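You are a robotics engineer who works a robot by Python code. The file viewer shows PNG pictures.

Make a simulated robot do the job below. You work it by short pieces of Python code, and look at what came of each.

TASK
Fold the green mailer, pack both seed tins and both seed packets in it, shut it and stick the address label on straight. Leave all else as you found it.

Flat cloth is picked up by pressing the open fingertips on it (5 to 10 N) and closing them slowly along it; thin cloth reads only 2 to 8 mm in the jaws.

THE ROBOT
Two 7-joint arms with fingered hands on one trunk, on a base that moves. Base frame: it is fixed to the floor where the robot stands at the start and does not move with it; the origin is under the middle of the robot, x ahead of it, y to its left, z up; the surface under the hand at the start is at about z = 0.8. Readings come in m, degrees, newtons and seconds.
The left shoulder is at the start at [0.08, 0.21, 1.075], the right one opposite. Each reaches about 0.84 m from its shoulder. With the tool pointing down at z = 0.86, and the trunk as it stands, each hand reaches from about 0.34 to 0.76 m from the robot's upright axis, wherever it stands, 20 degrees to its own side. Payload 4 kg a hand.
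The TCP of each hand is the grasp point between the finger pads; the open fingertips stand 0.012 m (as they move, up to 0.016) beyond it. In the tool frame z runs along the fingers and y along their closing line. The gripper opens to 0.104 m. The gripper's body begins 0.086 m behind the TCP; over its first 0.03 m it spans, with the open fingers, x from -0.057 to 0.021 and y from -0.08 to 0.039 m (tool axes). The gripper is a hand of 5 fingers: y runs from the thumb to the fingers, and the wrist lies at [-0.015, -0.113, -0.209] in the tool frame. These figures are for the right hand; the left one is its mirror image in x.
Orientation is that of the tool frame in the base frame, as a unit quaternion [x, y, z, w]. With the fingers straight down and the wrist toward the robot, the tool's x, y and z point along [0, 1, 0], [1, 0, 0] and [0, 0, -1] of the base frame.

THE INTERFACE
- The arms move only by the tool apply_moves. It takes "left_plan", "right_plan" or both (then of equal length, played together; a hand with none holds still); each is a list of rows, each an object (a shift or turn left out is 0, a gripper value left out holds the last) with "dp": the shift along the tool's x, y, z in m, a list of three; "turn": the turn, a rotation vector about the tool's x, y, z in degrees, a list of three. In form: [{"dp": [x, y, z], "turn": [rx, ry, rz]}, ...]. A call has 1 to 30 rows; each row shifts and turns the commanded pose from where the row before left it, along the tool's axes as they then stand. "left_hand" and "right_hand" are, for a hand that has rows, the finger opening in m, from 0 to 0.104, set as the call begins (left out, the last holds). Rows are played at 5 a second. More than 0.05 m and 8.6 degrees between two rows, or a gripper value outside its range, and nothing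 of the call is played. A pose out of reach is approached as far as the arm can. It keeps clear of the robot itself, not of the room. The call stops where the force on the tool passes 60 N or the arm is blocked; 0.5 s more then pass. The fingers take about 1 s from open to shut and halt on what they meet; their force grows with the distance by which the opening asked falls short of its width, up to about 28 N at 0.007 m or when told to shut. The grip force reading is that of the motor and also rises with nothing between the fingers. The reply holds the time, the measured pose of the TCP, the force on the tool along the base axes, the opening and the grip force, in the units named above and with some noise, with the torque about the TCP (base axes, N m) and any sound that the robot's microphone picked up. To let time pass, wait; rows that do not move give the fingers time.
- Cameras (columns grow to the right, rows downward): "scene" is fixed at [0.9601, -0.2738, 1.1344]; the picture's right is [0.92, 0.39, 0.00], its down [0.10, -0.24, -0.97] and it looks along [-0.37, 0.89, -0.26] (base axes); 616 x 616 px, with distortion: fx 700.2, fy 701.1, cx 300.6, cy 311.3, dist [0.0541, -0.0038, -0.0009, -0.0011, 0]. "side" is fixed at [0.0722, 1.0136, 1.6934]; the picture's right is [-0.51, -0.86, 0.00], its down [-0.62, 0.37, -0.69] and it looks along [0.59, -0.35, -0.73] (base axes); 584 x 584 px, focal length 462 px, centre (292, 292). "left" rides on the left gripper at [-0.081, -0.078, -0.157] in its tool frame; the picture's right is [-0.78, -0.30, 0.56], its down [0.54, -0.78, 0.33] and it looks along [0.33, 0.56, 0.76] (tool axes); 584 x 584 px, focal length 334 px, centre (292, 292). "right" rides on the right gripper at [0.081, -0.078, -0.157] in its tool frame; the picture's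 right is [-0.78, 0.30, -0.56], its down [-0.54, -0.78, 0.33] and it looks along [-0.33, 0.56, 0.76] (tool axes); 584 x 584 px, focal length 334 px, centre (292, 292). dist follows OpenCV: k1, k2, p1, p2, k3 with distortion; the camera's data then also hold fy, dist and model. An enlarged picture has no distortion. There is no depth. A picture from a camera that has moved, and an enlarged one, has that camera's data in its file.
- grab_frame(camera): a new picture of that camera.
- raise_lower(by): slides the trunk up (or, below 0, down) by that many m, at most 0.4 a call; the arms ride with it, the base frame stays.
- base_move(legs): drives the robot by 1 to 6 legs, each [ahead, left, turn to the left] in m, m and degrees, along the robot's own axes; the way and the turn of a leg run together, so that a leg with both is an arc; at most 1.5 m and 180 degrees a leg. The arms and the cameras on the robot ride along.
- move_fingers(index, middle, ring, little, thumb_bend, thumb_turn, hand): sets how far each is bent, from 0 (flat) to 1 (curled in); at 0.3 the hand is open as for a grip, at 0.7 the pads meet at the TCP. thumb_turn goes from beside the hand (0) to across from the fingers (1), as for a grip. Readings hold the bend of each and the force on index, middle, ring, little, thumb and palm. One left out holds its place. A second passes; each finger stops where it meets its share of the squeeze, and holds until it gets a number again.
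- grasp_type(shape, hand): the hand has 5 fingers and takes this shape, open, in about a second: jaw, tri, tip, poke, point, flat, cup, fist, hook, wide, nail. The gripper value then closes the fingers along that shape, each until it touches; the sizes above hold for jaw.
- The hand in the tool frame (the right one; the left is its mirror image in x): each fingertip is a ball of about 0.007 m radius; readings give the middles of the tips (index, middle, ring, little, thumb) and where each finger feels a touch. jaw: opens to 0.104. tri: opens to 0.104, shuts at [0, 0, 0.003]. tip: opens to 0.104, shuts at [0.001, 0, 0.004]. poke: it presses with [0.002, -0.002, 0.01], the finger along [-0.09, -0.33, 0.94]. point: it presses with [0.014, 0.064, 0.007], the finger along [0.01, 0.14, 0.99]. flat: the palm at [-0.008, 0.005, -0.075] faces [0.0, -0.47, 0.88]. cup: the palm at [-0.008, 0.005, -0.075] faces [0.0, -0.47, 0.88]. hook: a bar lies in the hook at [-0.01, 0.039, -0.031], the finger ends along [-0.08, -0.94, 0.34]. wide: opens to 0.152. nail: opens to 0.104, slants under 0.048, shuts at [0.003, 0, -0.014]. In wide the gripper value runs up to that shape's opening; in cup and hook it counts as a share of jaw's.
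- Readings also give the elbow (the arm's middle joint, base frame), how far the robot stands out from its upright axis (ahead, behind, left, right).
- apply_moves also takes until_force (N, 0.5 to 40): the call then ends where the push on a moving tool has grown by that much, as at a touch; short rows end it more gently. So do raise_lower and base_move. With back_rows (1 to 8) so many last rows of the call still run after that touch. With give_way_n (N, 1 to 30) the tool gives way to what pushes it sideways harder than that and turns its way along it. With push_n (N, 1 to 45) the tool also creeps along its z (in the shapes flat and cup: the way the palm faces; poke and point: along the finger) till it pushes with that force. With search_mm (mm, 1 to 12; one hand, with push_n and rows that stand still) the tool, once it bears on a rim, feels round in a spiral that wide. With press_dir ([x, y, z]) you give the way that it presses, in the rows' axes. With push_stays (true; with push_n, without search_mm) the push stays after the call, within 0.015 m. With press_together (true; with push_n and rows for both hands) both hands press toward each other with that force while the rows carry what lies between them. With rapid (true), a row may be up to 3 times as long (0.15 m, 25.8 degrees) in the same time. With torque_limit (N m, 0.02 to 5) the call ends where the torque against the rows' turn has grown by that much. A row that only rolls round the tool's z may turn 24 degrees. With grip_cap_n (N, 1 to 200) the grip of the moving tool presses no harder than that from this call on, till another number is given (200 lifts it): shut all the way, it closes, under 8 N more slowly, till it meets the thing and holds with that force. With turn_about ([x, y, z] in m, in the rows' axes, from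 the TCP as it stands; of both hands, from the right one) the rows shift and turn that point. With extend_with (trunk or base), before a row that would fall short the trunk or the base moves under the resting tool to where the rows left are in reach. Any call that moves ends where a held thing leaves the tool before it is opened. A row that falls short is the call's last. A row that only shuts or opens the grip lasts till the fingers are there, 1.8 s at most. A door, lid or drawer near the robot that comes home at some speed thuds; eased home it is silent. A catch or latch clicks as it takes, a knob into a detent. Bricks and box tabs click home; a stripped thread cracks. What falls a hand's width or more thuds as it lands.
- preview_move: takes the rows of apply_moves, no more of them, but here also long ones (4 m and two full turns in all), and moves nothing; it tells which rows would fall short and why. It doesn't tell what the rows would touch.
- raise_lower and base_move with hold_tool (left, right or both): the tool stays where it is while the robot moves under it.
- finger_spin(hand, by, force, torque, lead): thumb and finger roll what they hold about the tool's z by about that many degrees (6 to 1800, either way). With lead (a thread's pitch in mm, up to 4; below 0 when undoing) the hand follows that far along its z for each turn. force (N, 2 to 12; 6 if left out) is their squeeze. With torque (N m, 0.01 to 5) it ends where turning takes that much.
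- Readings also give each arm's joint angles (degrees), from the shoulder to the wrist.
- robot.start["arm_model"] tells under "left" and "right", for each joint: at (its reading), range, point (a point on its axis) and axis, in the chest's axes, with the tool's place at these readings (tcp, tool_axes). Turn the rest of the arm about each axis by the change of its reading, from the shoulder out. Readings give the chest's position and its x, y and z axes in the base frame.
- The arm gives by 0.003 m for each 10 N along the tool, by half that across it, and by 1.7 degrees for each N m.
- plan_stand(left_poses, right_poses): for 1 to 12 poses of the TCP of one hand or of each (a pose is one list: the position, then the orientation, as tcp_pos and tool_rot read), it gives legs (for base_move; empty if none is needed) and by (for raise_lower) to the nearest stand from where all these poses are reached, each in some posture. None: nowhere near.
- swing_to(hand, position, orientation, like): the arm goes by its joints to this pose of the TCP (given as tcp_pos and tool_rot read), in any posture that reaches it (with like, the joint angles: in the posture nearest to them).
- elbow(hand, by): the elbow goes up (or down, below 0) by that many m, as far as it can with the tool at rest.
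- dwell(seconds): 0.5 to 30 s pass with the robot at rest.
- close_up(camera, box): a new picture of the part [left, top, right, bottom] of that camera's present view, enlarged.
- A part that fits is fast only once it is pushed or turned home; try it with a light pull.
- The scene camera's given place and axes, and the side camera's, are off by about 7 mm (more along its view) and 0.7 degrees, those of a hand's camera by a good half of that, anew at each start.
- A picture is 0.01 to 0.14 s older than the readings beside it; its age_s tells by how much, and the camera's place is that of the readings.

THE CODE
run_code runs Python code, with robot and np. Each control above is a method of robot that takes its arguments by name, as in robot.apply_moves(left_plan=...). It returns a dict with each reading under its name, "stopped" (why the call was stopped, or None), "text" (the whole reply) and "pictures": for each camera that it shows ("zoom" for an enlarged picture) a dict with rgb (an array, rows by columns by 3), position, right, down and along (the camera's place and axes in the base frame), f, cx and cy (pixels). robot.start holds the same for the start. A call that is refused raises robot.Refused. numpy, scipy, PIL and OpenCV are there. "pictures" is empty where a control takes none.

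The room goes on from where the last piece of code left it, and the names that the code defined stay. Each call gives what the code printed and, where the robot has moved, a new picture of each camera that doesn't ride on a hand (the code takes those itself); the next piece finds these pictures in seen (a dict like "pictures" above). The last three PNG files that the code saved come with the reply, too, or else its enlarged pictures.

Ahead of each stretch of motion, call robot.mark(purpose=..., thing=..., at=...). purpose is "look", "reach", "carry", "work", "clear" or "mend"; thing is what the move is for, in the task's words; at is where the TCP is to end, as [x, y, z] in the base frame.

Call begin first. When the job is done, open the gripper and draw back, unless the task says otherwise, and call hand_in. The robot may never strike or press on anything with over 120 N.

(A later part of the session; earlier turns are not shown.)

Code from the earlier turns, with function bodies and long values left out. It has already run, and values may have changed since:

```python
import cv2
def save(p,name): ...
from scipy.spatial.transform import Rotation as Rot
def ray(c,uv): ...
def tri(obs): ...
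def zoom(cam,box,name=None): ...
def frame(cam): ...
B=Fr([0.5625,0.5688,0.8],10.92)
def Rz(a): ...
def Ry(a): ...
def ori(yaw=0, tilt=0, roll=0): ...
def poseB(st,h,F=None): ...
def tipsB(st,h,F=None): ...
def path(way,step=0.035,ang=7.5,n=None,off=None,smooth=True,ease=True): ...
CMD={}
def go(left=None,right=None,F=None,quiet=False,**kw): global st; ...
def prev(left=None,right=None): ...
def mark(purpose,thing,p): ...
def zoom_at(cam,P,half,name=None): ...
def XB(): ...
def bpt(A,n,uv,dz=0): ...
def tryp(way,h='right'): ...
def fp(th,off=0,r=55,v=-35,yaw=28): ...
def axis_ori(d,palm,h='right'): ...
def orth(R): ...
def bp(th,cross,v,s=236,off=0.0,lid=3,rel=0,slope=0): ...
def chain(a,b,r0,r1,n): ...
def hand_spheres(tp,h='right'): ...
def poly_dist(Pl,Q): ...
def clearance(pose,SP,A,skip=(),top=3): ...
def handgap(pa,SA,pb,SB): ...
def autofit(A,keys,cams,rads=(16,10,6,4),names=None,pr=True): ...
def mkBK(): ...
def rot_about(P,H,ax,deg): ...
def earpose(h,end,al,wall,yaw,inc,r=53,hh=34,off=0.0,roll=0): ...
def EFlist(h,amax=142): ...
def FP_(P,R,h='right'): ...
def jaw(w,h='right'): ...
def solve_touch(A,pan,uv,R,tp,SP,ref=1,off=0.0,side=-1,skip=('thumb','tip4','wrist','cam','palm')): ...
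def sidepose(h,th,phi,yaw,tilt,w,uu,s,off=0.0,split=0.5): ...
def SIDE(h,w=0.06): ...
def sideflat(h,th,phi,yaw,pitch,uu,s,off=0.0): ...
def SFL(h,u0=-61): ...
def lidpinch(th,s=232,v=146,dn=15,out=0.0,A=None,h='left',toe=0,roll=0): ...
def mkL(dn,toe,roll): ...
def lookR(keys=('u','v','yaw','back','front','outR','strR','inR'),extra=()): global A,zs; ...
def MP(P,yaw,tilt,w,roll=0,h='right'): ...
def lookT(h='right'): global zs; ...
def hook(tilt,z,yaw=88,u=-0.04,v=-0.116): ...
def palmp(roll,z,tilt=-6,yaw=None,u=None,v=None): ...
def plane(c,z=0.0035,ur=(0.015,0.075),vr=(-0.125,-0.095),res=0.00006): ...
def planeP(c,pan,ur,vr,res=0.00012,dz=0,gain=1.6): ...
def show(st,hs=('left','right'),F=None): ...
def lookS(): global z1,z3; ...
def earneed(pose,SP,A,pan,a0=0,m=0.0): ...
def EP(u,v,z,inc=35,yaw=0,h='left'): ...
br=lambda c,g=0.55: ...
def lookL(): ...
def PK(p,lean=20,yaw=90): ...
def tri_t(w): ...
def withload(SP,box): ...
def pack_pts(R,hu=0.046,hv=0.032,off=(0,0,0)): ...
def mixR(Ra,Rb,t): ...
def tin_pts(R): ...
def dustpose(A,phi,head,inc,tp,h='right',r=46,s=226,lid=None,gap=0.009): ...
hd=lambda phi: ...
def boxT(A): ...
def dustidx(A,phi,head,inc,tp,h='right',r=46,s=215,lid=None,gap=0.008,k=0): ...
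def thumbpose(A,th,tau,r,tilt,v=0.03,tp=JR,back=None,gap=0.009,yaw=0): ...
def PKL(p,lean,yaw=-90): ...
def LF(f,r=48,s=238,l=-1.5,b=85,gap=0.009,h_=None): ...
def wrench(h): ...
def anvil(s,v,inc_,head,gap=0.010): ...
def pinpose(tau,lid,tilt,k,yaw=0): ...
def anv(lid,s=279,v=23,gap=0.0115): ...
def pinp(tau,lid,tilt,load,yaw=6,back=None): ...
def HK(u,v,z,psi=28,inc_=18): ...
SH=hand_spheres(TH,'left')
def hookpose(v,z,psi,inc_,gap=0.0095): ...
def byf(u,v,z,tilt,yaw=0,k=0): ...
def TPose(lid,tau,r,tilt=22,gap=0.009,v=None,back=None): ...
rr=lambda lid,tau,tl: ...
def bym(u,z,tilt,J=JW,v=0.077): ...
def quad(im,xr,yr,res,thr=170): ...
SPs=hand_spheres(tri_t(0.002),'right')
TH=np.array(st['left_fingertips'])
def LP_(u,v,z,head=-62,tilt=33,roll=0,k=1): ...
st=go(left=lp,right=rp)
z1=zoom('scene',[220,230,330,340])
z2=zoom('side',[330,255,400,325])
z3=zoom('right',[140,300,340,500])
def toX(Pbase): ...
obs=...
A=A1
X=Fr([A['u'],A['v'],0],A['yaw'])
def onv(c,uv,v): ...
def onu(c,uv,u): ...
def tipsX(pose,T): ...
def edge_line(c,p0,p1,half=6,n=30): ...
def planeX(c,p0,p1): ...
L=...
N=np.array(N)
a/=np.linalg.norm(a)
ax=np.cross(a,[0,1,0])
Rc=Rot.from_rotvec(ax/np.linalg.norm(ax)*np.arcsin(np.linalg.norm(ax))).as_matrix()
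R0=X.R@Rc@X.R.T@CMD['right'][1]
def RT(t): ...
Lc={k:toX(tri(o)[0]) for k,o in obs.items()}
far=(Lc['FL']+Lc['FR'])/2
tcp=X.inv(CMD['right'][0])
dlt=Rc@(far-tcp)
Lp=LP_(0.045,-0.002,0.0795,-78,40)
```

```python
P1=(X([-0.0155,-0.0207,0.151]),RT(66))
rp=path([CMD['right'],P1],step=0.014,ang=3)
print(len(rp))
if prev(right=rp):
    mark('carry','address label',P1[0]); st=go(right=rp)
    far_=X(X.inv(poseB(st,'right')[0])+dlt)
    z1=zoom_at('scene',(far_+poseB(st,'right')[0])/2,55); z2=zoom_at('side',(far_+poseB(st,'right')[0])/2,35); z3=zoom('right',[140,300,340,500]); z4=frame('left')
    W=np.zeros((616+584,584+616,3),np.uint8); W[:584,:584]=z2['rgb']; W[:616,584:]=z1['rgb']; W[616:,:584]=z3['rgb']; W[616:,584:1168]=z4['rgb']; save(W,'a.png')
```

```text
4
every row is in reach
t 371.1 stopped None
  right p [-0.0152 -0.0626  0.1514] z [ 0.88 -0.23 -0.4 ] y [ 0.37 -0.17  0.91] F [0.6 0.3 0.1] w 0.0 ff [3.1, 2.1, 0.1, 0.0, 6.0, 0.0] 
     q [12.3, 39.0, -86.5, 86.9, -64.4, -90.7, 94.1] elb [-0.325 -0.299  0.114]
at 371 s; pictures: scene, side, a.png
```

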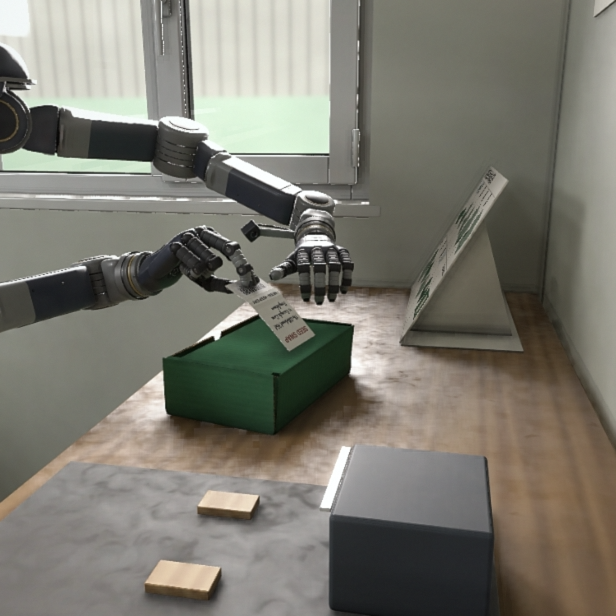

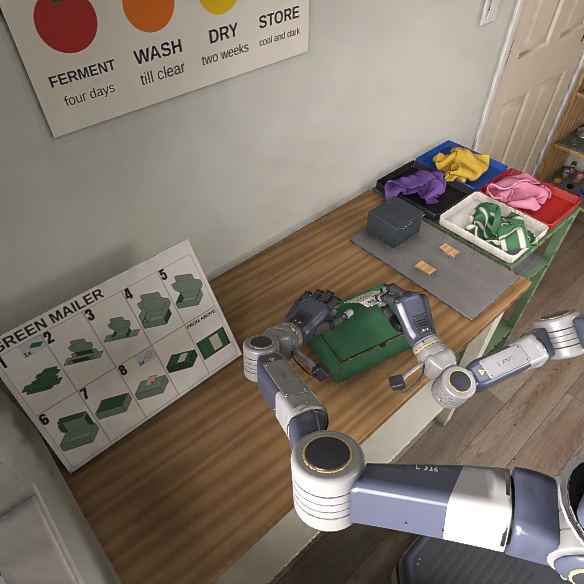

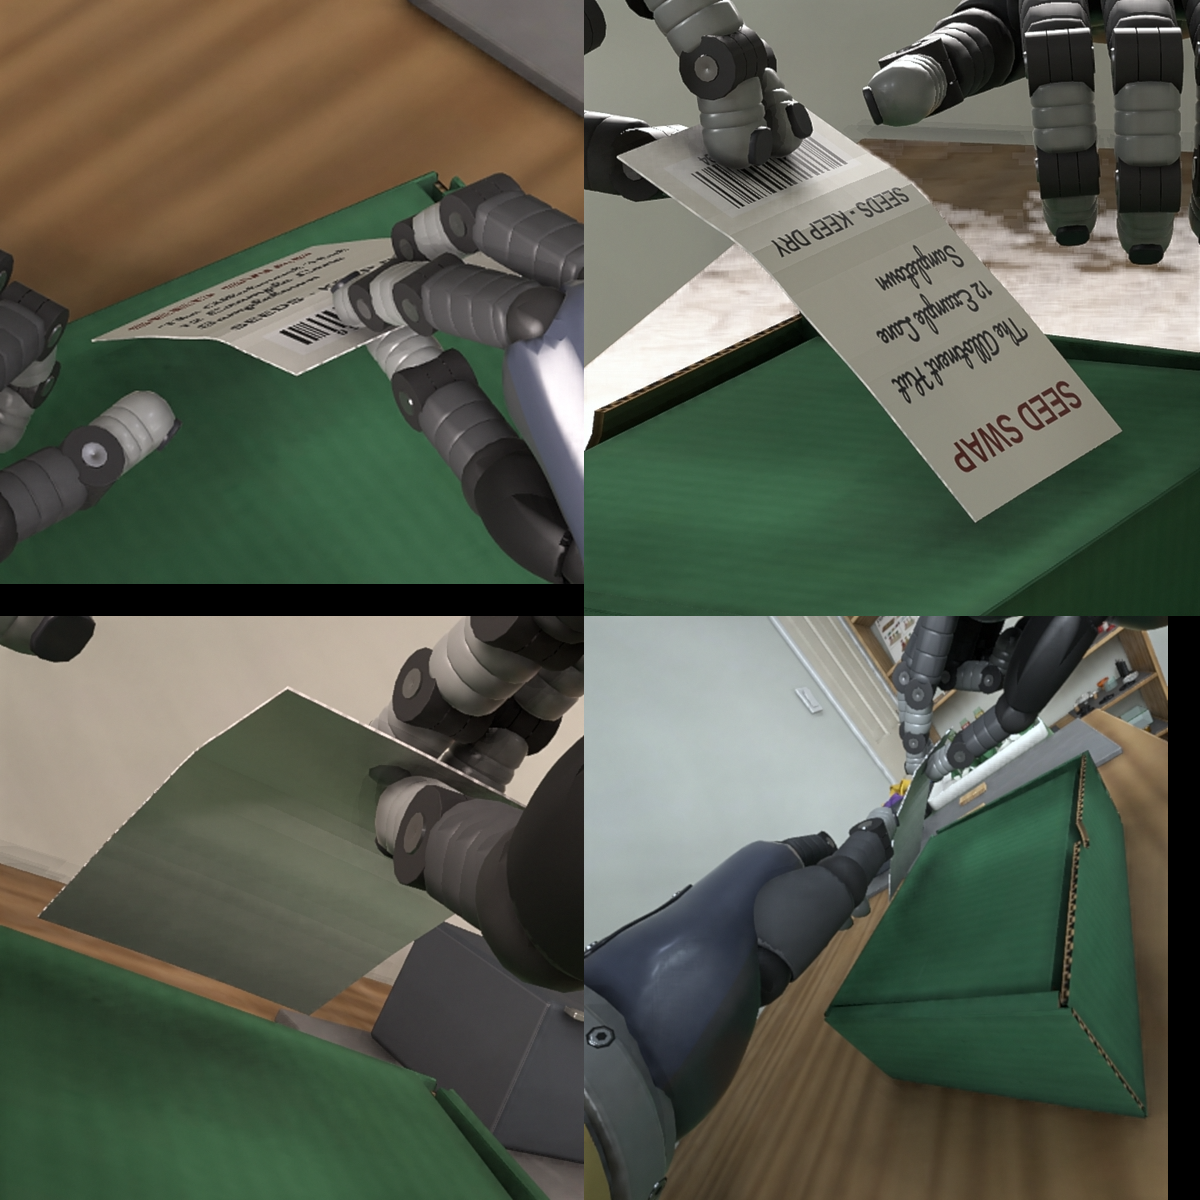

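```python
obs={'FL':[(z1,(1121-584,431)),(z2,(92,341)),(z3,(38,916-616))],
 'FR':[(z1,(975-584,522)),(z3,(309,1015-616))],
 'NL':[(z2,(297,375)),(z3,(288,688-616))]}
Lc={}
for k,o in obs.items():
    P,r=tri(o); Lc[k]=toX(P); print(k,np.round(Lc[k],4),np.round(r,4))
L=[('far scene',z1,(975-584,522),(1121-584,431)),('far right',z3,(38,300),(309,399)),('far side',z2,(92,341),(305,247)),('near right',z3,(288,72),(370,113)),('near side',z2,(297,375),(365,347)),('hinge scene',z1,(980-584,612),(1199-584,478)),('hinge side',z2,(85,315),(420,176))]
N=[]
for nm,c,a,b in L:
    n,res=planeX(c,a,b); N.append(n); print(nm,np.round(n,3),round(res,2))
N=np.array(N)
for sel in ([0,1,2],[3,4],[0,1,2,3,4],[5,6]):
    a=np.linalg.svd(N[sel])[2][-1]; a*=np.sign(a[1]); print(sel,np.round(a,4),'yaw',np.degrees(-a[0]).round(1),'roll',np.degrees(a[2]).round(1),np.round(N@a,3))
print(X.inv(poseB(st,'right')[0]),X.inv(CMD['right'][0]))
```

```text
FL [0.0631 0.0173 0.0837] [0.0005 0.0014 0.0015]
FR [ 0.0617 -0.0566  0.0831] [0.0005 0.0005]
NL [-0.0229  0.0177  0.1555] [0.0015 0.0015]
far scene [ 0.579 -0.006 -0.815] 0.17
far right [-0.272 -0.002 -0.962] 0.3
far side [-0.811  0.001 -0.585] 0.39
near right [ 0.012 -0.018 -1.   ] 0.07
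near side [-0.834 -0.016 -0.551] 0.16
hinge scene [ 0.612 -0.004 -0.791] 0.23
hinge side [-0.806  0.005 -0.592] 0.13
[0, 1, 2] [ 0.0039  1.     -0.004 ] yaw -0.2 roll -0.2 [-0.     0.    -0.    -0.014 -0.017  0.001  0.004]
[3, 4] [-0.0075  0.9998 -0.0183] yaw 0.4 roll -1.0 [ 0.005  0.017  0.017 -0.    -0.     0.005  0.022]
[0, 1, 2, 3, 4] [-0.0018  0.9999 -0.0101] yaw 0.1 roll -0.6 [ 0.001  0.008  0.008 -0.008 -0.009  0.002  0.012]
[5, 6] [ 0.0067  1.     -0.0005] yaw -0.4 roll -0.0 [-0.001 -0.004 -0.005 -0.018 -0.022  0.    -0.   ]
[-0.014  -0.0231  0.1514] [-0.0155 -0.0207  0.151 ]
at 371 s; pictures: none, as the robot has not moved
```

```python
def arcP(z):
    h=np.sqrt(0.1027**2-(z-0.073)**2); h=0.077+(h-0.077)*0.94
    t=66-5*(0.141-z)/0.048
    return (X([-0.0155-(h-0.077),-0.0207,z]),RT(t))
rp=[(X([-0.0155,-0.0207,0.146]),RT(66))]+[arcP(z) for z in (0.141,0.134,0.125,0.115,0.106,0.099,0.095,0.0935)]
rp+= [rp[-1]]*3
Lpre=LP_(0.045,-0.002,0.088,-78,40)
lp=path([CMD['left'],LP_(0.046,0.045,0.108,-72,37),LP_(0.046,0.012,0.098,-77,39.5),Lpre],n=9)
lp=[CMD['left']]*3+lp
for (P,Q) in zip(rp,lp): print(np.round(X.inv(P[0]),3),tipsX(Q,TH)[[0,4]].tolist(),handgap(Q,SH,P,SPs),clearance(P,SPs,A,top=1))
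print(prev(left=lp,right=rp))
```

```text
[-0.015 -0.021  0.146] [[0.024, 0.075, 0.118], [-0.014, 0.057, 0.148]] tip4/dist0 55 ['thumb-front 52']
[-0.015 -0.021  0.141] [[0.024, 0.075, 0.118], [-0.014, 0.057, 0.148]] tip4/dist0 55 ['thumb-front 47']
[-0.021 -0.021  0.134] [[0.024, 0.075, 0.118], [-0.014, 0.057, 0.148]] tip4/dist0 55 ['thumb-front 40']
[-0.026 -0.021  0.125] [[0.024, 0.072, 0.117], [-0.014, 0.055, 0.147]] tip4/dist0 54 ['thumb-front 32']
[-0.031 -0.021  0.115] [[0.025, 0.065, 0.115], [-0.014, 0.051, 0.146]] tip4/dist0 52 ['thumb-front 23']
[-0.035 -0.021  0.106] [[0.026, 0.058, 0.113], [-0.014, 0.046, 0.143]] tip4/dist0 49 ['thumb-front 16']
[-0.037 -0.021  0.099] [[0.027, 0.05, 0.111], [-0.014, 0.041, 0.141]] tip4/dist0 46 ['thumb-front 9']
[-0.037 -0.021  0.095] [[0.028, 0.041, 0.108], [-0.013, 0.033, 0.138]] tip4/dist0 41 ['thumb-front 6']
[-0.038 -0.021  0.093] [[0.028, 0.029, 0.104], [-0.014, 0.023, 0.134]] tip4/dist0 32 ['thumb-front 4']
[-0.038 -0.021  0.093] [[0.027, 0.017, 0.1], [-0.014, 0.013, 0.13]] tip4/dist0 23 ['thumb-front 4']
[-0.038 -0.021  0.093] [[0.027, 0.007, 0.093], [-0.015, 0.004, 0.123]] tip4/dist0 15 ['thumb-front 4']
[-0.038 -0.021  0.093] [[0.026, 0.003, 0.089], [-0.015, -0.0, 0.119]] tip4/dist0 11 ['thumb-front 4']
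every row is in reach
True
at 371 s; pictures: scene, side
```

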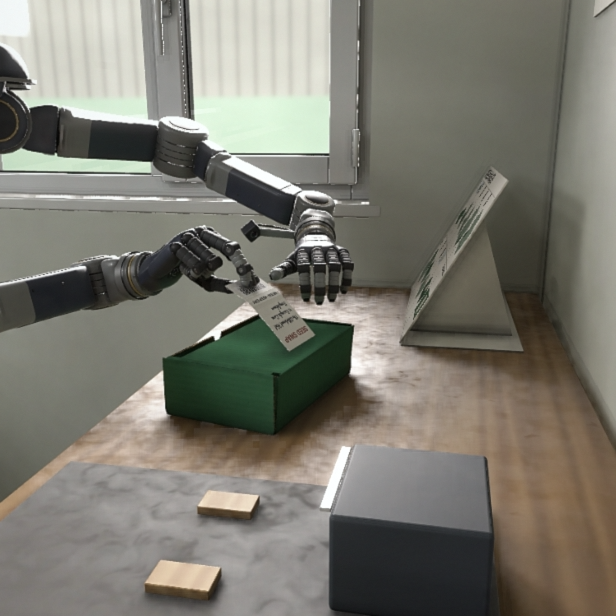

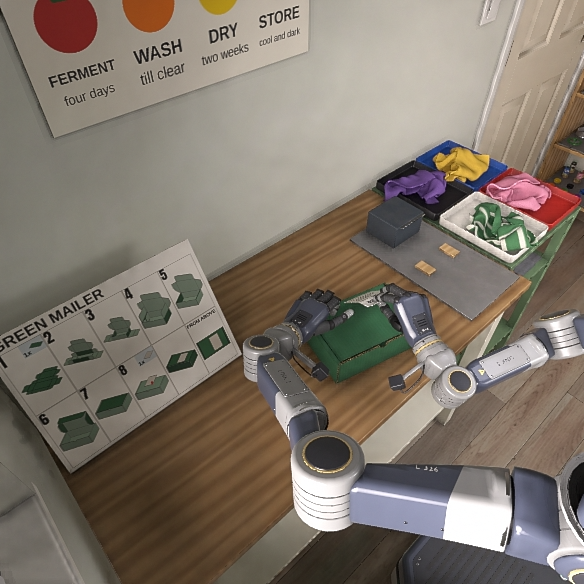

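```python
mark('carry','address label',rp[-1][0]); st=go(left=lp,right=rp)
def lablook(name='a.png'):
    global z1,z2,z3,z4
    Pc=X([0.005,-0.02,0.08])
    z1=zoom_at('scene',Pc,70); z2=zoom_at('side',Pc,42); z3=frame('right'); z4=frame('left')
    W=np.zeros((616+584,584+616,3),np.uint8); W[:584,:584]=z2['rgb']; W[:616,584:]=z1['rgb']; W[616:,:584]=z3['rgb']; W[616:,584:1168]=z4['rgb']; save(W,name)
lablook()
```

```text
t 374.1 stopped None
  left p [ 0.0377 -0.0326  0.055 ] z [-0.02 -0.64 -0.77] y [-0.02 -0.77  0.64] F [-0.4  0.6 -0.2] w 0.0401 ff [0.0, 0.0, 0.1, 0.0, 0.1, 0.0] 
     q [3.1, 70.3, -102.9, 5.0, -1.1, 85.0, 69.7] elb [-0.223  0.214  0.253]
  right p [-0.0366 -0.0568  0.0931] z [ 0.85 -0.23 -0.48] y [ 0.44 -0.2   0.87] F [-0.2 -0.5 -0.3] w 0.0 ff [2.5, 2.4, 0.1, 0.0, 4.9, 0.0] 
     q [11.5, 33.8, -88.5, 83.7, -64.2, -92.3, 98.0] elb [-0.345 -0.294  0.102]
at 374 s; pictures: scene, side, a.png
```

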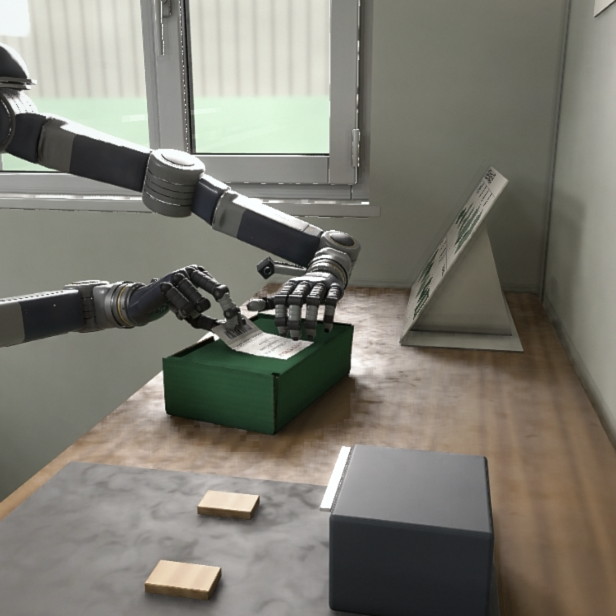

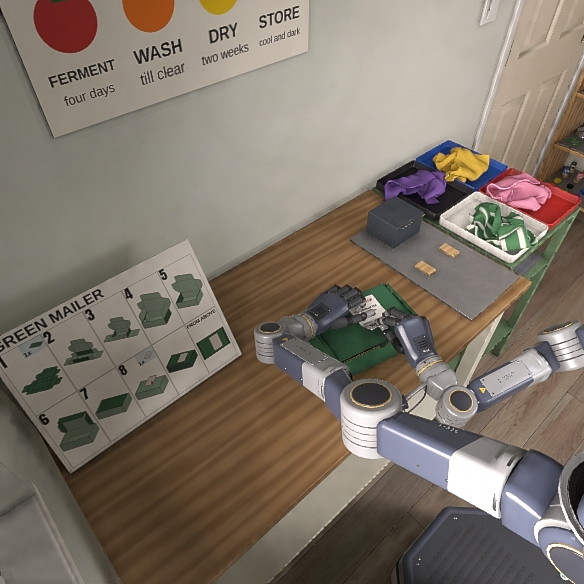

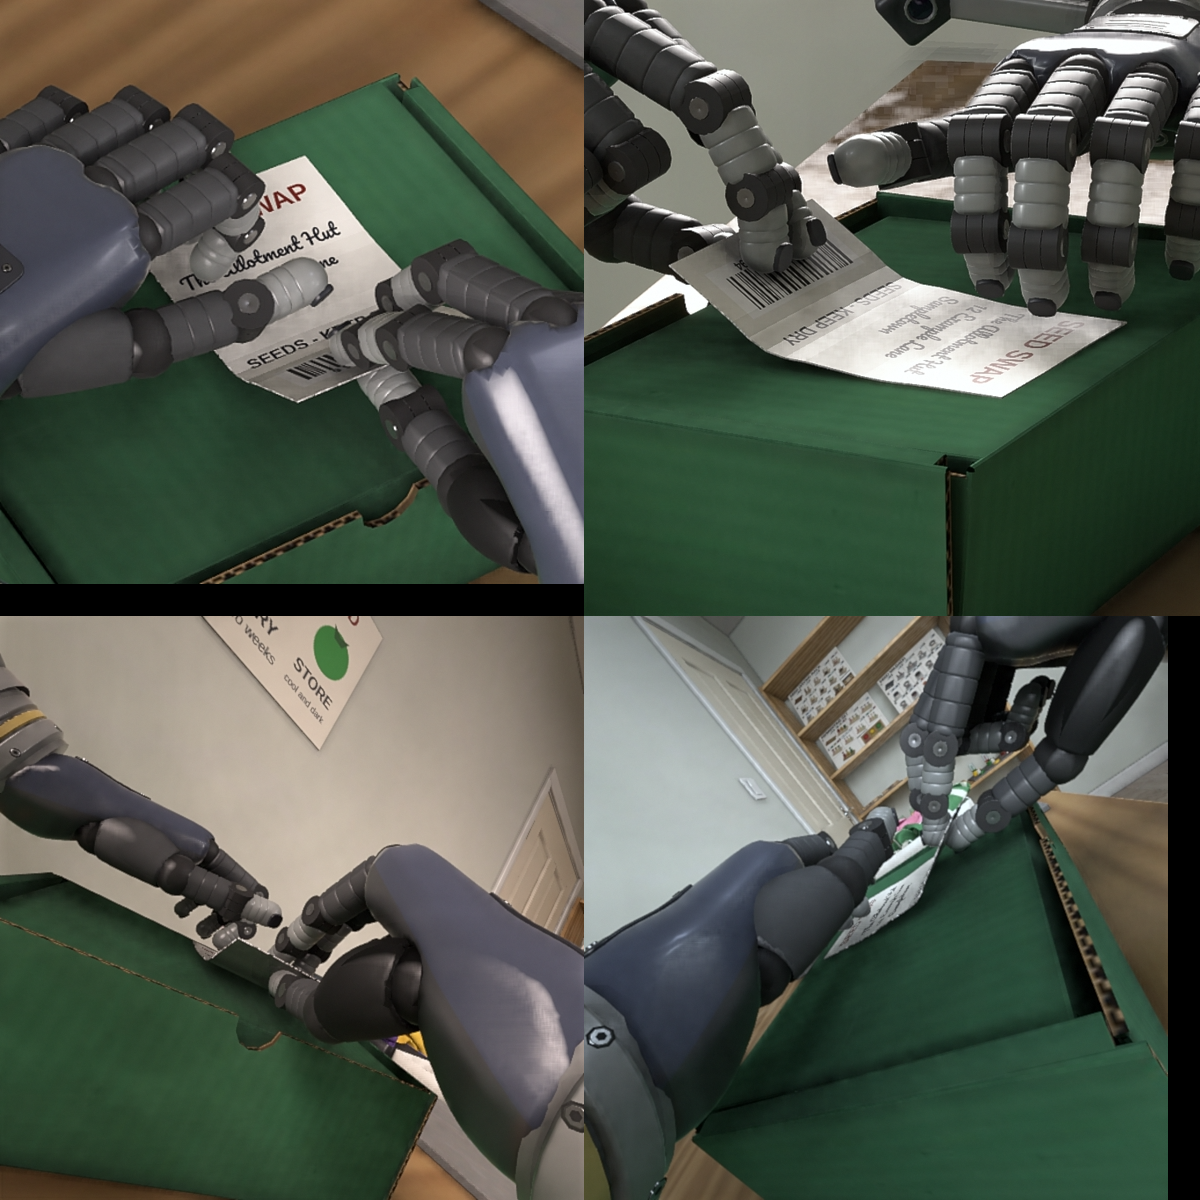

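```python
def onzX(c,uv,z):
    o=toX(c['position']); d=toX(c['position']+ray(c,uv))-o; return o+d*(z-o[2])/d[2]
P,r=tri([(z1,(1002-584,397)),(z2,(305,156))]); print('FR',toX(P),r)
P,r=tri([(z1,(1127-584,321)),(z4,(826-584,957-616))]); print('FL',toX(P),r)
print('FL on z',onzX(z1,(1127-584,321),0.0735),'FR on z',onzX(z1,(1002-584,397),0.0735))
def ang(c,a,b,z0,z1_=None):
    p,q,res=edge_line(c,a,b); P=onzX(c,p,z0); Q=onzX(c,q,z0); d=Q-P; return round(float(np.degrees(np.arctan2(d[1],d[0]))),2),np.round((P+Q)/2,4),round(float(res),2)
print('far scene',ang(z1,(1002-584,397),(1127-584,321),0.0735))
print('far side',ang(z2,(305,156),(262,174),0.0735))
print('right side',ang(z2,(305,156),(375,243),0.0735))
print('hinge side',ang(z2,(235,140),(390,76),0.0735))
print('hinge scene',ang(z1,(975-584,468),(1195-584,310),0.0735))
print(np.round([X.inv(t) for t in tipsB(st,'left')],4)); print(np.round([X.inv(t) for t in tipsB(st,'right')],4))
```

```text
FR [ 0.0609 -0.0635  0.0746] [3.643337261514474e-06, 3.643337261626192e-06]
FL [0.064  0.0124 0.0754] [0.00013408500035699816, 0.00013408500035704357]
FL on z [0.0615 0.0184 0.0735] FR on z [ 0.0594 -0.0604  0.0735]
far scene (88.51, array([ 0.0609, -0.0144,  0.0735]), 0.17)
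far side (-92.63, array([ 0.0623, -0.0556,  0.0735]), 0.14)
right side (176.62, array([ 0.0395, -0.0632,  0.0735]), 0.22)
hinge side (-90.11, array([ 0.0797, -0.076 ,  0.0735]), 0.12)
hinge scene (89.76, array([ 0.0775, -0.0374,  0.0735]), 0.18)
[[ 0.026   0.0024  0.0881]
 [ 0.0448 -0.0023  0.0867]
 [ 0.061   0.0104  0.0872]
 [ 0.0754  0.0308  0.0909]
 [-0.0155 -0.0005  0.118 ]]
[[-0.0299 -0.0147  0.0954]
 [-0.0315 -0.0316  0.0954]
 [-0.096  -0.0445  0.119 ]
 [-0.1038 -0.0563  0.1191]
 [-0.0376 -0.0219  0.0864]]
at 374 s; pictures: none, as the robot has not moved
```

```python
p,R=CMD['right']
rp=[(p,Rz(a)@R) for a in (1.0,2.0,2.4)]
lp=[LP_(0.045,-0.002,z,-78,40) for z in (0.087,0.0855,0.0845)]
mark('carry','address label',p); st=go(left=lp,right=rp)
lablook()
```

```text
t 375.8 stopped None
  left p [ 0.0372 -0.034   0.0531] z [-0.02 -0.64 -0.77] y [-0.02 -0.77  0.64] F [ 0.4 -0.1  0.2] w 0.0401 ff [0.0, 0.0, 0.1, 0.1, 0.0, 0.1] 
     q [2.5, 70.0, -102.8, 3.8, -1.1, 85.6, 69.5] elb [-0.223  0.21   0.252]
  right p [-0.0372 -0.0544  0.0928] z [ 0.85 -0.19 -0.48] y [ 0.46 -0.17  0.87] F [-0.8 -0.5  0.6] w 0.0 ff [3.1, 1.9, 0.0, 0.1, 5.1, 0.0] 
     q [15.2, 33.5, -91.2, 85.5, -64.6, -89.3, 98.3] elb [-0.347 -0.303  0.102]
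at 376 s; pictures: scene, side, a.png
```

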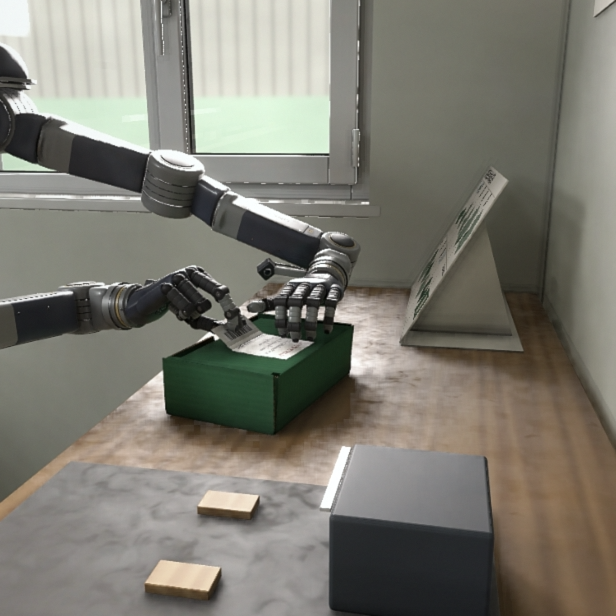

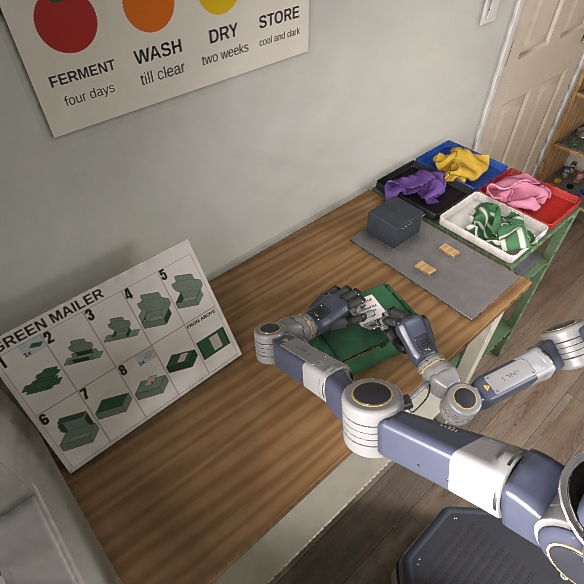

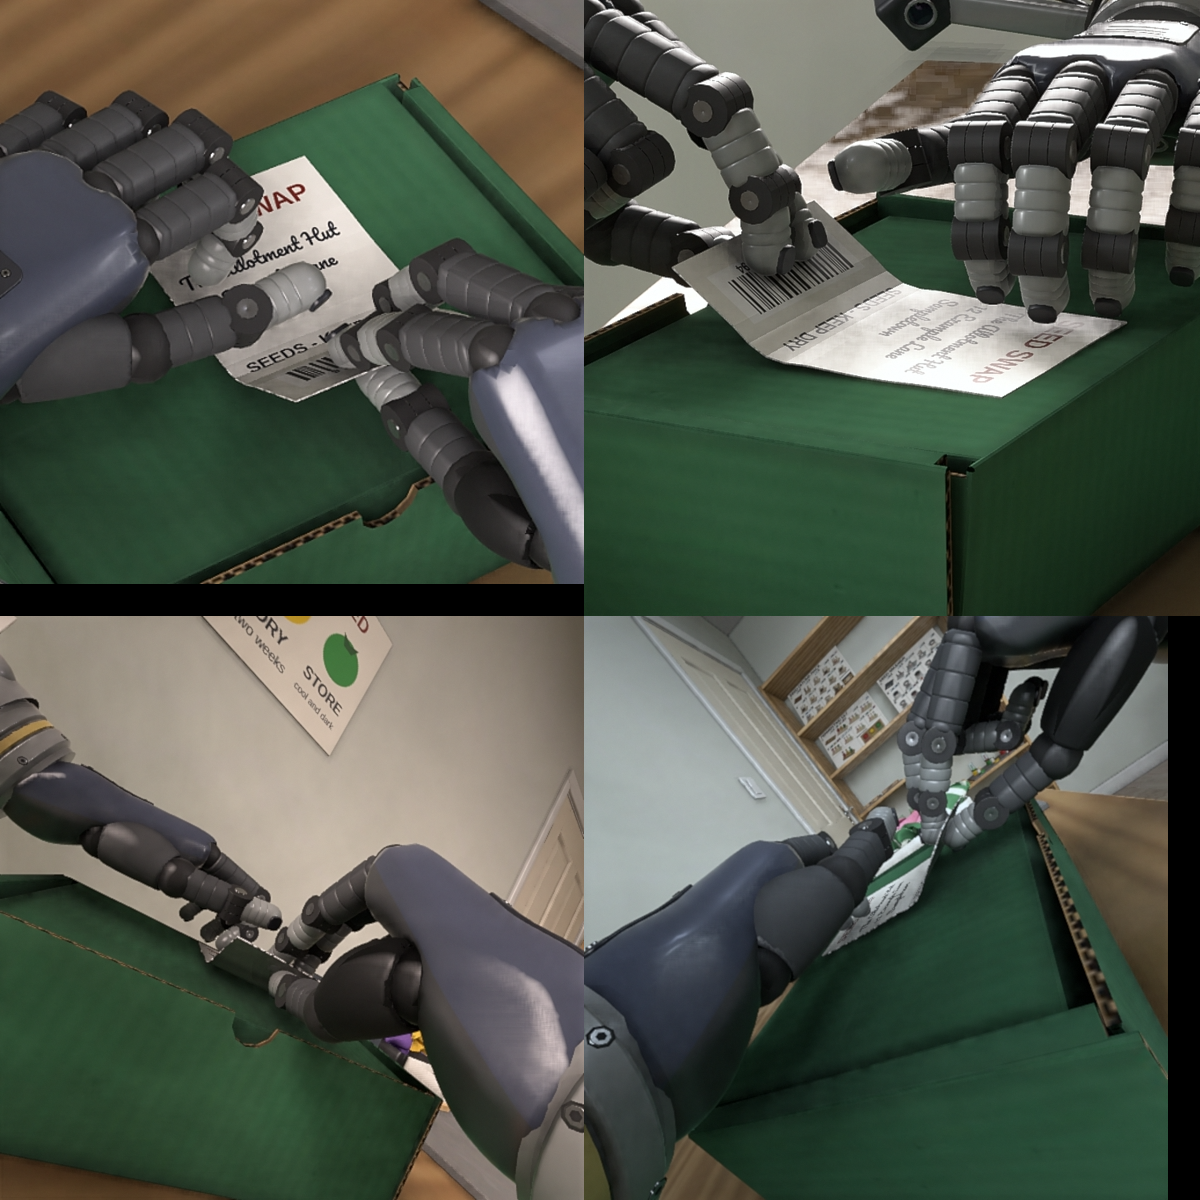

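```python
def lidz(u): return 0.0745+(u-0.06)*np.tan(np.radians(1.95))
def onlid(c,uv,dz=0):
    o=toX(c['position']); d=toX(c['position']+ray(c,uv))-o; P=o+d*(0.073-o[2])/d[2]
    for _ in range(5): P=o+d*(lidz(P[0])+dz-o[2])/d[2]
    return P
def ang(c,a,b,dz=0):
    p,q,res=edge_line(c,a,b); P=onlid(c,p,dz); Q=onlid(c,q,dz); d=Q-P; return round(float(np.degrees(np.arctan2(d[1],d[0]))),2),np.round((P+Q)/2,4),round(float(res),2)
print('far scene',ang(z1,(1002-584,397),(1127-584,321)))
print('far side',ang(z2,(305,156),(255,177)))
print('right side',ang(z2,(305,156),(375,243)))
print('right side2',ang(z2,(305,156),(345,205)))
print('left side',ang(z2,(150,267),(172,298)))
print('hinge side',ang(z2,(235,140),(390,76)))
print('hinge scene',ang(z1,(975-584,468),(1195-584,310)))
print('left leftcam',ang(z4,(826-584,955-616),(880-584,925-616)))
e1=zoom_at('side',X([0.04,-0.045,0.075]),18); e2=zoom_at('scene',X([0.02,-0.04,0.075]),40); e3=zoom_at('left',X([0.02,0.0,0.078]),70); e4=zoom_at('right',X([-0.02,-0.0,0.085]),70)
W=np.zeros((616+584,584+616,3),np.uint8); W[:584,:584]=e1['rgb']; W[:616,584:]=e2['rgb']; W[616:,:584]=e4['rgb']; W[616:,584:1168]=e3['rgb']; save(W,'a.png')
print(st['text'])
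```

```text
far scene (88.41, array([ 0.0621, -0.0242,  0.0746]), 0.16)
far side (-92.34, array([ 0.0616, -0.0533,  0.0746]), 0.15)
right side (177.74, array([ 0.043 , -0.063 ,  0.0739]), 0.25)
right side2 (178.15, array([ 0.0467, -0.0631,  0.074 ]), 0.01)
left side (178.21, array([0.0371, 0.0131, 0.0737]), 0.2)
hinge side (-90.27, array([ 0.0784, -0.0789,  0.0751]), 0.19)
hinge scene (89.65, array([ 0.0795, -0.0575,  0.0752]), 0.26)
left leftcam (-175.94, array([0.041 , 0.015 , 0.0739]), 0.21)
time: 375.8
left_tcp_pos: [0.6055, 0.5425, 0.8531]
left_tool_rot: [0.937, 0.078, 0.027, 0.339]
left_contact_force: [0.4, 0.0, 0.2]
left_wrist_torque: [-0.01, -0.03, 0.02]
left_width: 0.0401
left_gripper_force: 0.1
left_shape: hook
left_bend: [0.6, 0.52, 0.58, 0.68, 0.77, 0.14]
left_finger forces: [0.0, 0.0, 0.1, 0.1, 0.0, 0.1]
left_fingertips: [[-0.0079, 0.0323, -0.0161], [0.0095, 0.0379, -0.0097], [0.028, 0.0313, -0.0159], [0.0462, 0.0206, -0.0297], [-0.0492, 0.0471, -0.0426]]
left_joint angles: [2.5, 70.0, -102.8, 3.8, -1.1, 85.6, 69.5]
left_elbow: [0.3042, 0.7328, 1.0519]
right_tcp_pos: [0.5363, 0.5083, 0.8928]
right_tool_rot: [0.639, 0.578, 0.366, 0.352]
right_contact_force: [-0.7, -0.6, 0.6]
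right_wrist_torque: [0.01, -0.01, -0.01]
right_width: 0.0
right_gripper_force: 7.3
right_shape: tri
right_bend: [0.7, 0.71, 1.0, 1.0, 0.71, 1.0]
right_finger forces: [3.1, 1.9, 0.0, 0.1, 5.1, 0.0]
right_fingertips: [[0.0081, 0.0043, 0.0041], [-0.0088, 0.0051, 0.0032], [-0.0245, -0.004, -0.0643], [-0.0367, -0.0065, -0.0709], [-0.0002, -0.0066, 0.0019]]
right_touch: [[0.0083, -0.001, 0.0037], [-0.0091, -0.0009, 0.0034], -, -, [0.0008, -0.0012, 0.0027]]
right_joint angles: [15.2, 33.5, -91.2, 85.5, -64.6, -89.3, 98.3]
right_elbow: [0.2792, 0.2059, 0.9019]
left joints allow a turn about the tool's z of: [0.0, -100.0]
right joints allow a turn about the tool's z of: [110.0, -130.0]
trunk travel left (down, up): [-0.527, 0.313]
robot x, y, heading: [-0.0035, 0.4275, 11.1]
stands out: [0.69, 0.27, 0.298, 0.335]
chest position: [-0.0024, 0.4295, 1.1519]
chest axes: [[0.9809, 0.1945, -0.003], [-0.1945, 0.9809, -0.0003], [0.0029, 0.0008, 1.0]]
at 376 s; pictures: a.png
```

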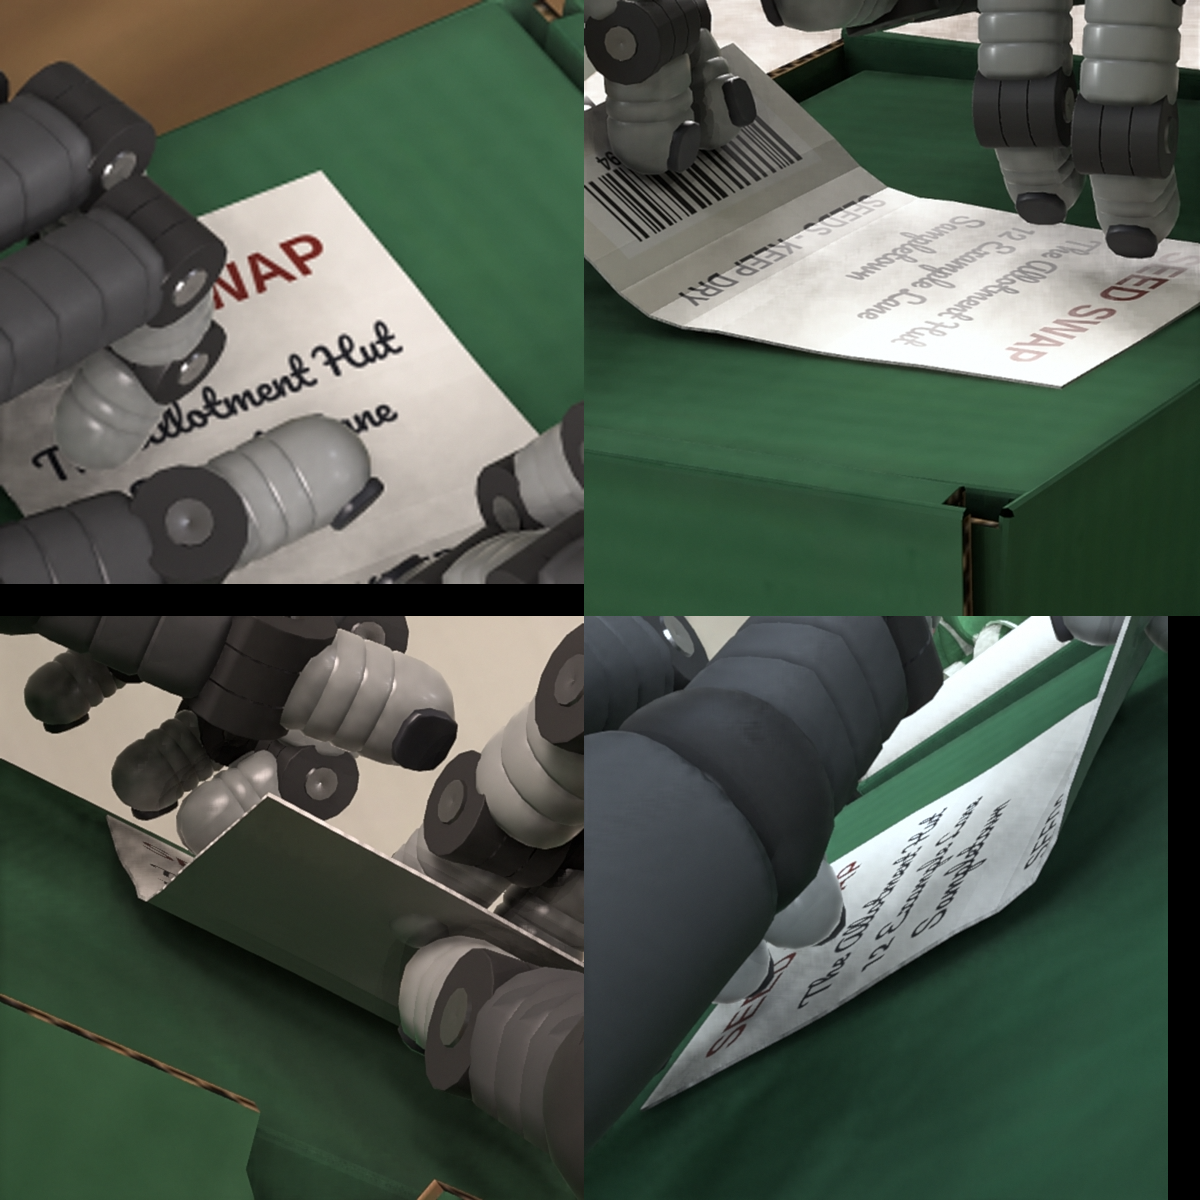

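```python
def LQ(u,v,z,head=-78,tilt=40,lean=-3):
    R=X.R@Ry(lean)@ori(head,tilt,0); return (X([u,v,z])-R@TH[1],R)
print(tipsX(LQ(0.043,-0.004,0.081),TH))
lp=[LQ(0.044,-0.003,0.083,lean=-1.5),LQ(0.043,-0.004,0.0815)]+[LQ(0.043,-0.004,0.0815)]*4
dn=lp[-1][1].T@np.array([0,0,-1.])
mark('work','address label',lp[-1][0])
st=go(left=lp,push_n=5,press_dir=[float(x) for x in dn],push_stays=True)
print(np.round([X.inv(t) for t in tipsB(st,'left')],4)); print(st['text'][:600])
lablook()
```

```text
[[ 0.024  0.001  0.081]
 [ 0.043 -0.004  0.081]
 [ 0.059  0.009  0.082]
 [ 0.073  0.029  0.087]
 [-0.019 -0.002  0.109]]
t 377.1 stopped None
  left p [ 0.0357 -0.0354  0.0482] z [ 0.03 -0.66 -0.75] y [-0.05 -0.75  0.66] F [0.  0.2 6.7] w 0.0401 ff [0.0, 4.6, 1.5, 0.1, 0.0, 0.0] 
     q [4.4, 69.2, -102.2, 7.2, -0.8, 83.3, 65.6] elb [-0.226  0.223  0.251]
  >> ['left_mean force: [0.35, 0.58, 4.61]', 'left_still pressing with: 5', 'right_mean force: [0.08, 0.11, -0.05]']
[[ 0.0229 -0.0004  0.0811]
 [ 0.0417 -0.0045  0.0819]
 [ 0.0587  0.0084  0.0826]
 [ 0.072   0.0282  0.0864]
 [-0.0202 -0.0032  0.1087]]
time: 377.1
left_tcp_pos: [0.6043, 0.5408, 0.8482]
left_tool_rot: [0.933, 0.071, 0.054, 0.348]
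left_contact_force: [0.0, 0.2, 6.7]
left_mean force: [0.35, 0.58, 4.61]
left_still pressing with: 5
left_wrist_torque: [-0.1, -0.1, -0.01]
left_width: 0.0401
left_gripper_force: 0.0
left_shape: hook
left_bend: [0.6, 0.52, 0.58, 0.68, 0.77, 0.14]
left_finger forces: [0.0, 4.6, 1.5, 0.1, 0.0, 0.0]
left_fingertips: [[-0.0079, 0.0323, -0.0161], [0.0096, 0.0381, -0.0108], [0.0289, 0.0311, -0.0166], [0.0462, 0.0206, -0.0297], [-0.0492, 0.0471, -0.0426]]
left_touch: [-, [0.0075, 0.0341, -0.0041], [0.0324, 0
at 377 s; pictures: scene, side, a.png
```

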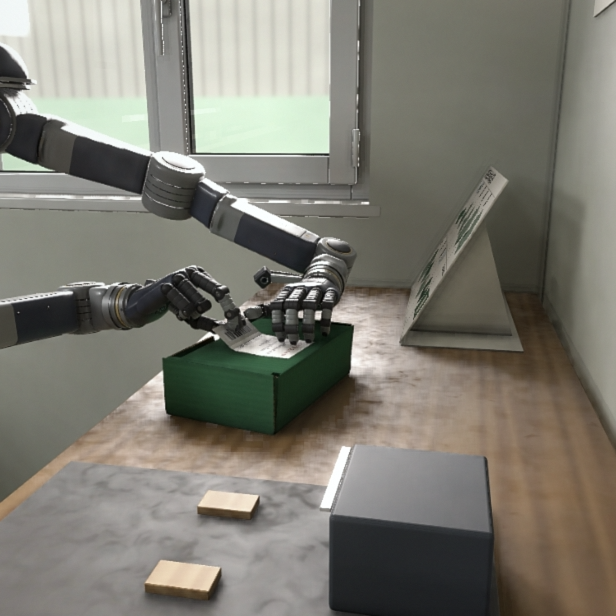

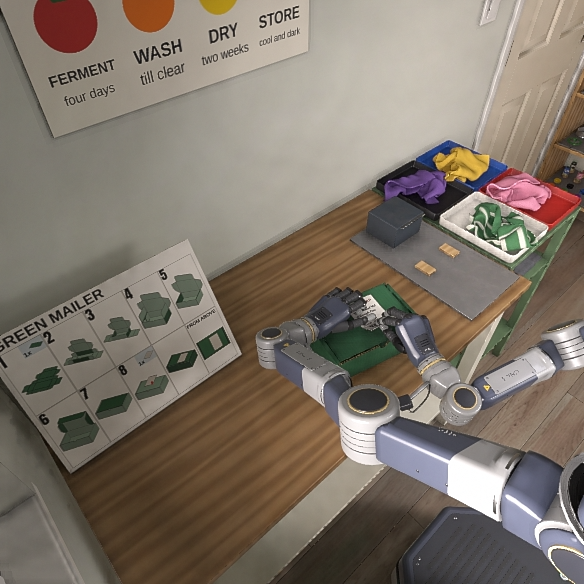

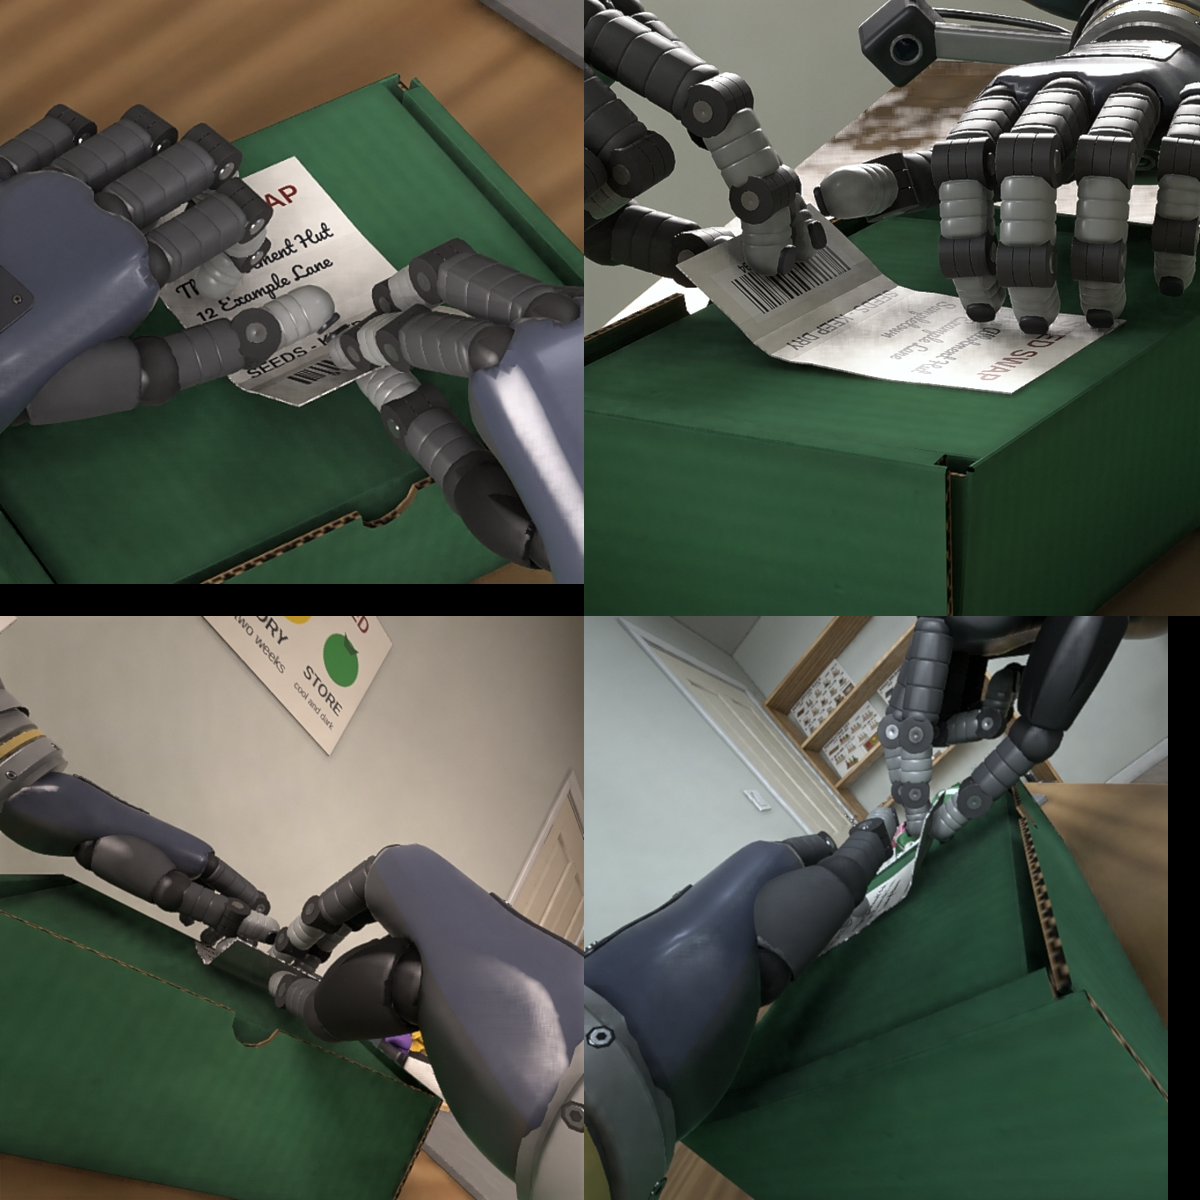

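```python
print('far scene',ang(z1,(1013-584,394),(1126-584,321)))
print('far side',ang(z2,(295,157),(250,173)))
print('right side',ang(z2,(295,157),(372,250)))
print('right side2',ang(z2,(295,157),(335,208)))
print('hinge side',ang(z2,(235,140),(390,76)))
print('hinge scene',ang(z1,(975-584,468),(1195-584,310)))
P,r=tri([(z1,(1013-584,394)),(z2,(295,157))]); print('FR',toX(P),r)
e1=zoom_at('side',X([0.04,-0.045,0.075]),18); e2=zoom_at('scene',X([0.02,-0.04,0.075]),40); e3=zoom_at('left',X([0.02,0.0,0.078]),70); e4=zoom_at('right',X([-0.02,-0.0,0.085]),70)
W=np.zeros((616+584,584+616,3),np.uint8); W[:584,:584]=e1['rgb']; W[:616,584:]=e2['rgb']; W[616:,:584]=e4['rgb']; W[616:,584:1168]=e3['rgb']; save(W,'a.png')
print(st['text'][600:1500])
```

```text
far scene (89.35, array([ 0.0624, -0.0185,  0.0746]), 0.17)
far side (-89.57, array([ 0.0627, -0.0514,  0.0746]), 0.17)
right side (179.63, array([ 0.0371, -0.0602,  0.0737]), 0.12)
right side2 (179.71, array([ 0.0495, -0.0603,  0.0741]), 0.15)
hinge side (-90.17, array([ 0.0785, -0.0789,  0.0751]), 0.15)
hinge scene (89.67, array([ 0.0795, -0.0575,  0.0752]), 0.28)
FR [ 0.0624 -0.0601  0.0746] [0.00018030137815872938, 0.0001803013781586683]
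.0269, -0.0089], -, -]
left_joint angles: [4.4, 69.2, -102.2, 7.2, -0.8, 83.3, 65.6]
left_elbow: [0.298, 0.7452, 1.0511]
right_tcp_pos: [0.5363, 0.5083, 0.8927]
right_tool_rot: [0.639, 0.578, 0.366, 0.352]
right_contact_force: [0.9, 0.4, -1.1]
right_mean force: [0.08, 0.11, -0.05]
right_wrist_torque: [-0.01, 0.03, 0.01]
right_width: 0.0
right_gripper_force: 6.7
right_shape: tri
right_bend: [0.7, 0.71, 1.0, 1.0, 0.71, 1.0]
right_finger forces: [2.7, 2.3, 0.0, 0.0, 5.2, 0.1]
right_fingertips: [[0.0081, 0.0043, 0.0041], [-0.0088, 0.0051, 0.0032], [-0.0245, -0.004, -0.0643], [-0.0367, -0.0065, -0.0709], [-0.0002, -0.0066, 0.0019]]
right_touch: [[0.0082, -0.0009, 0.0029], [-0.0079, 0.0001, 0.0036], -, -, [-0.0002, -0.0008, 0.0034]]
right_joint angles: [15.2, 33.5, -91.1, 85.4, -64.5, -89.2, 98.3]
right_elbow: [0.2792, 0.2059, 0.9019]
left joints allow a turn about the tool's z of: [0.0, -110.
at 377 s; pictures: a.png
```

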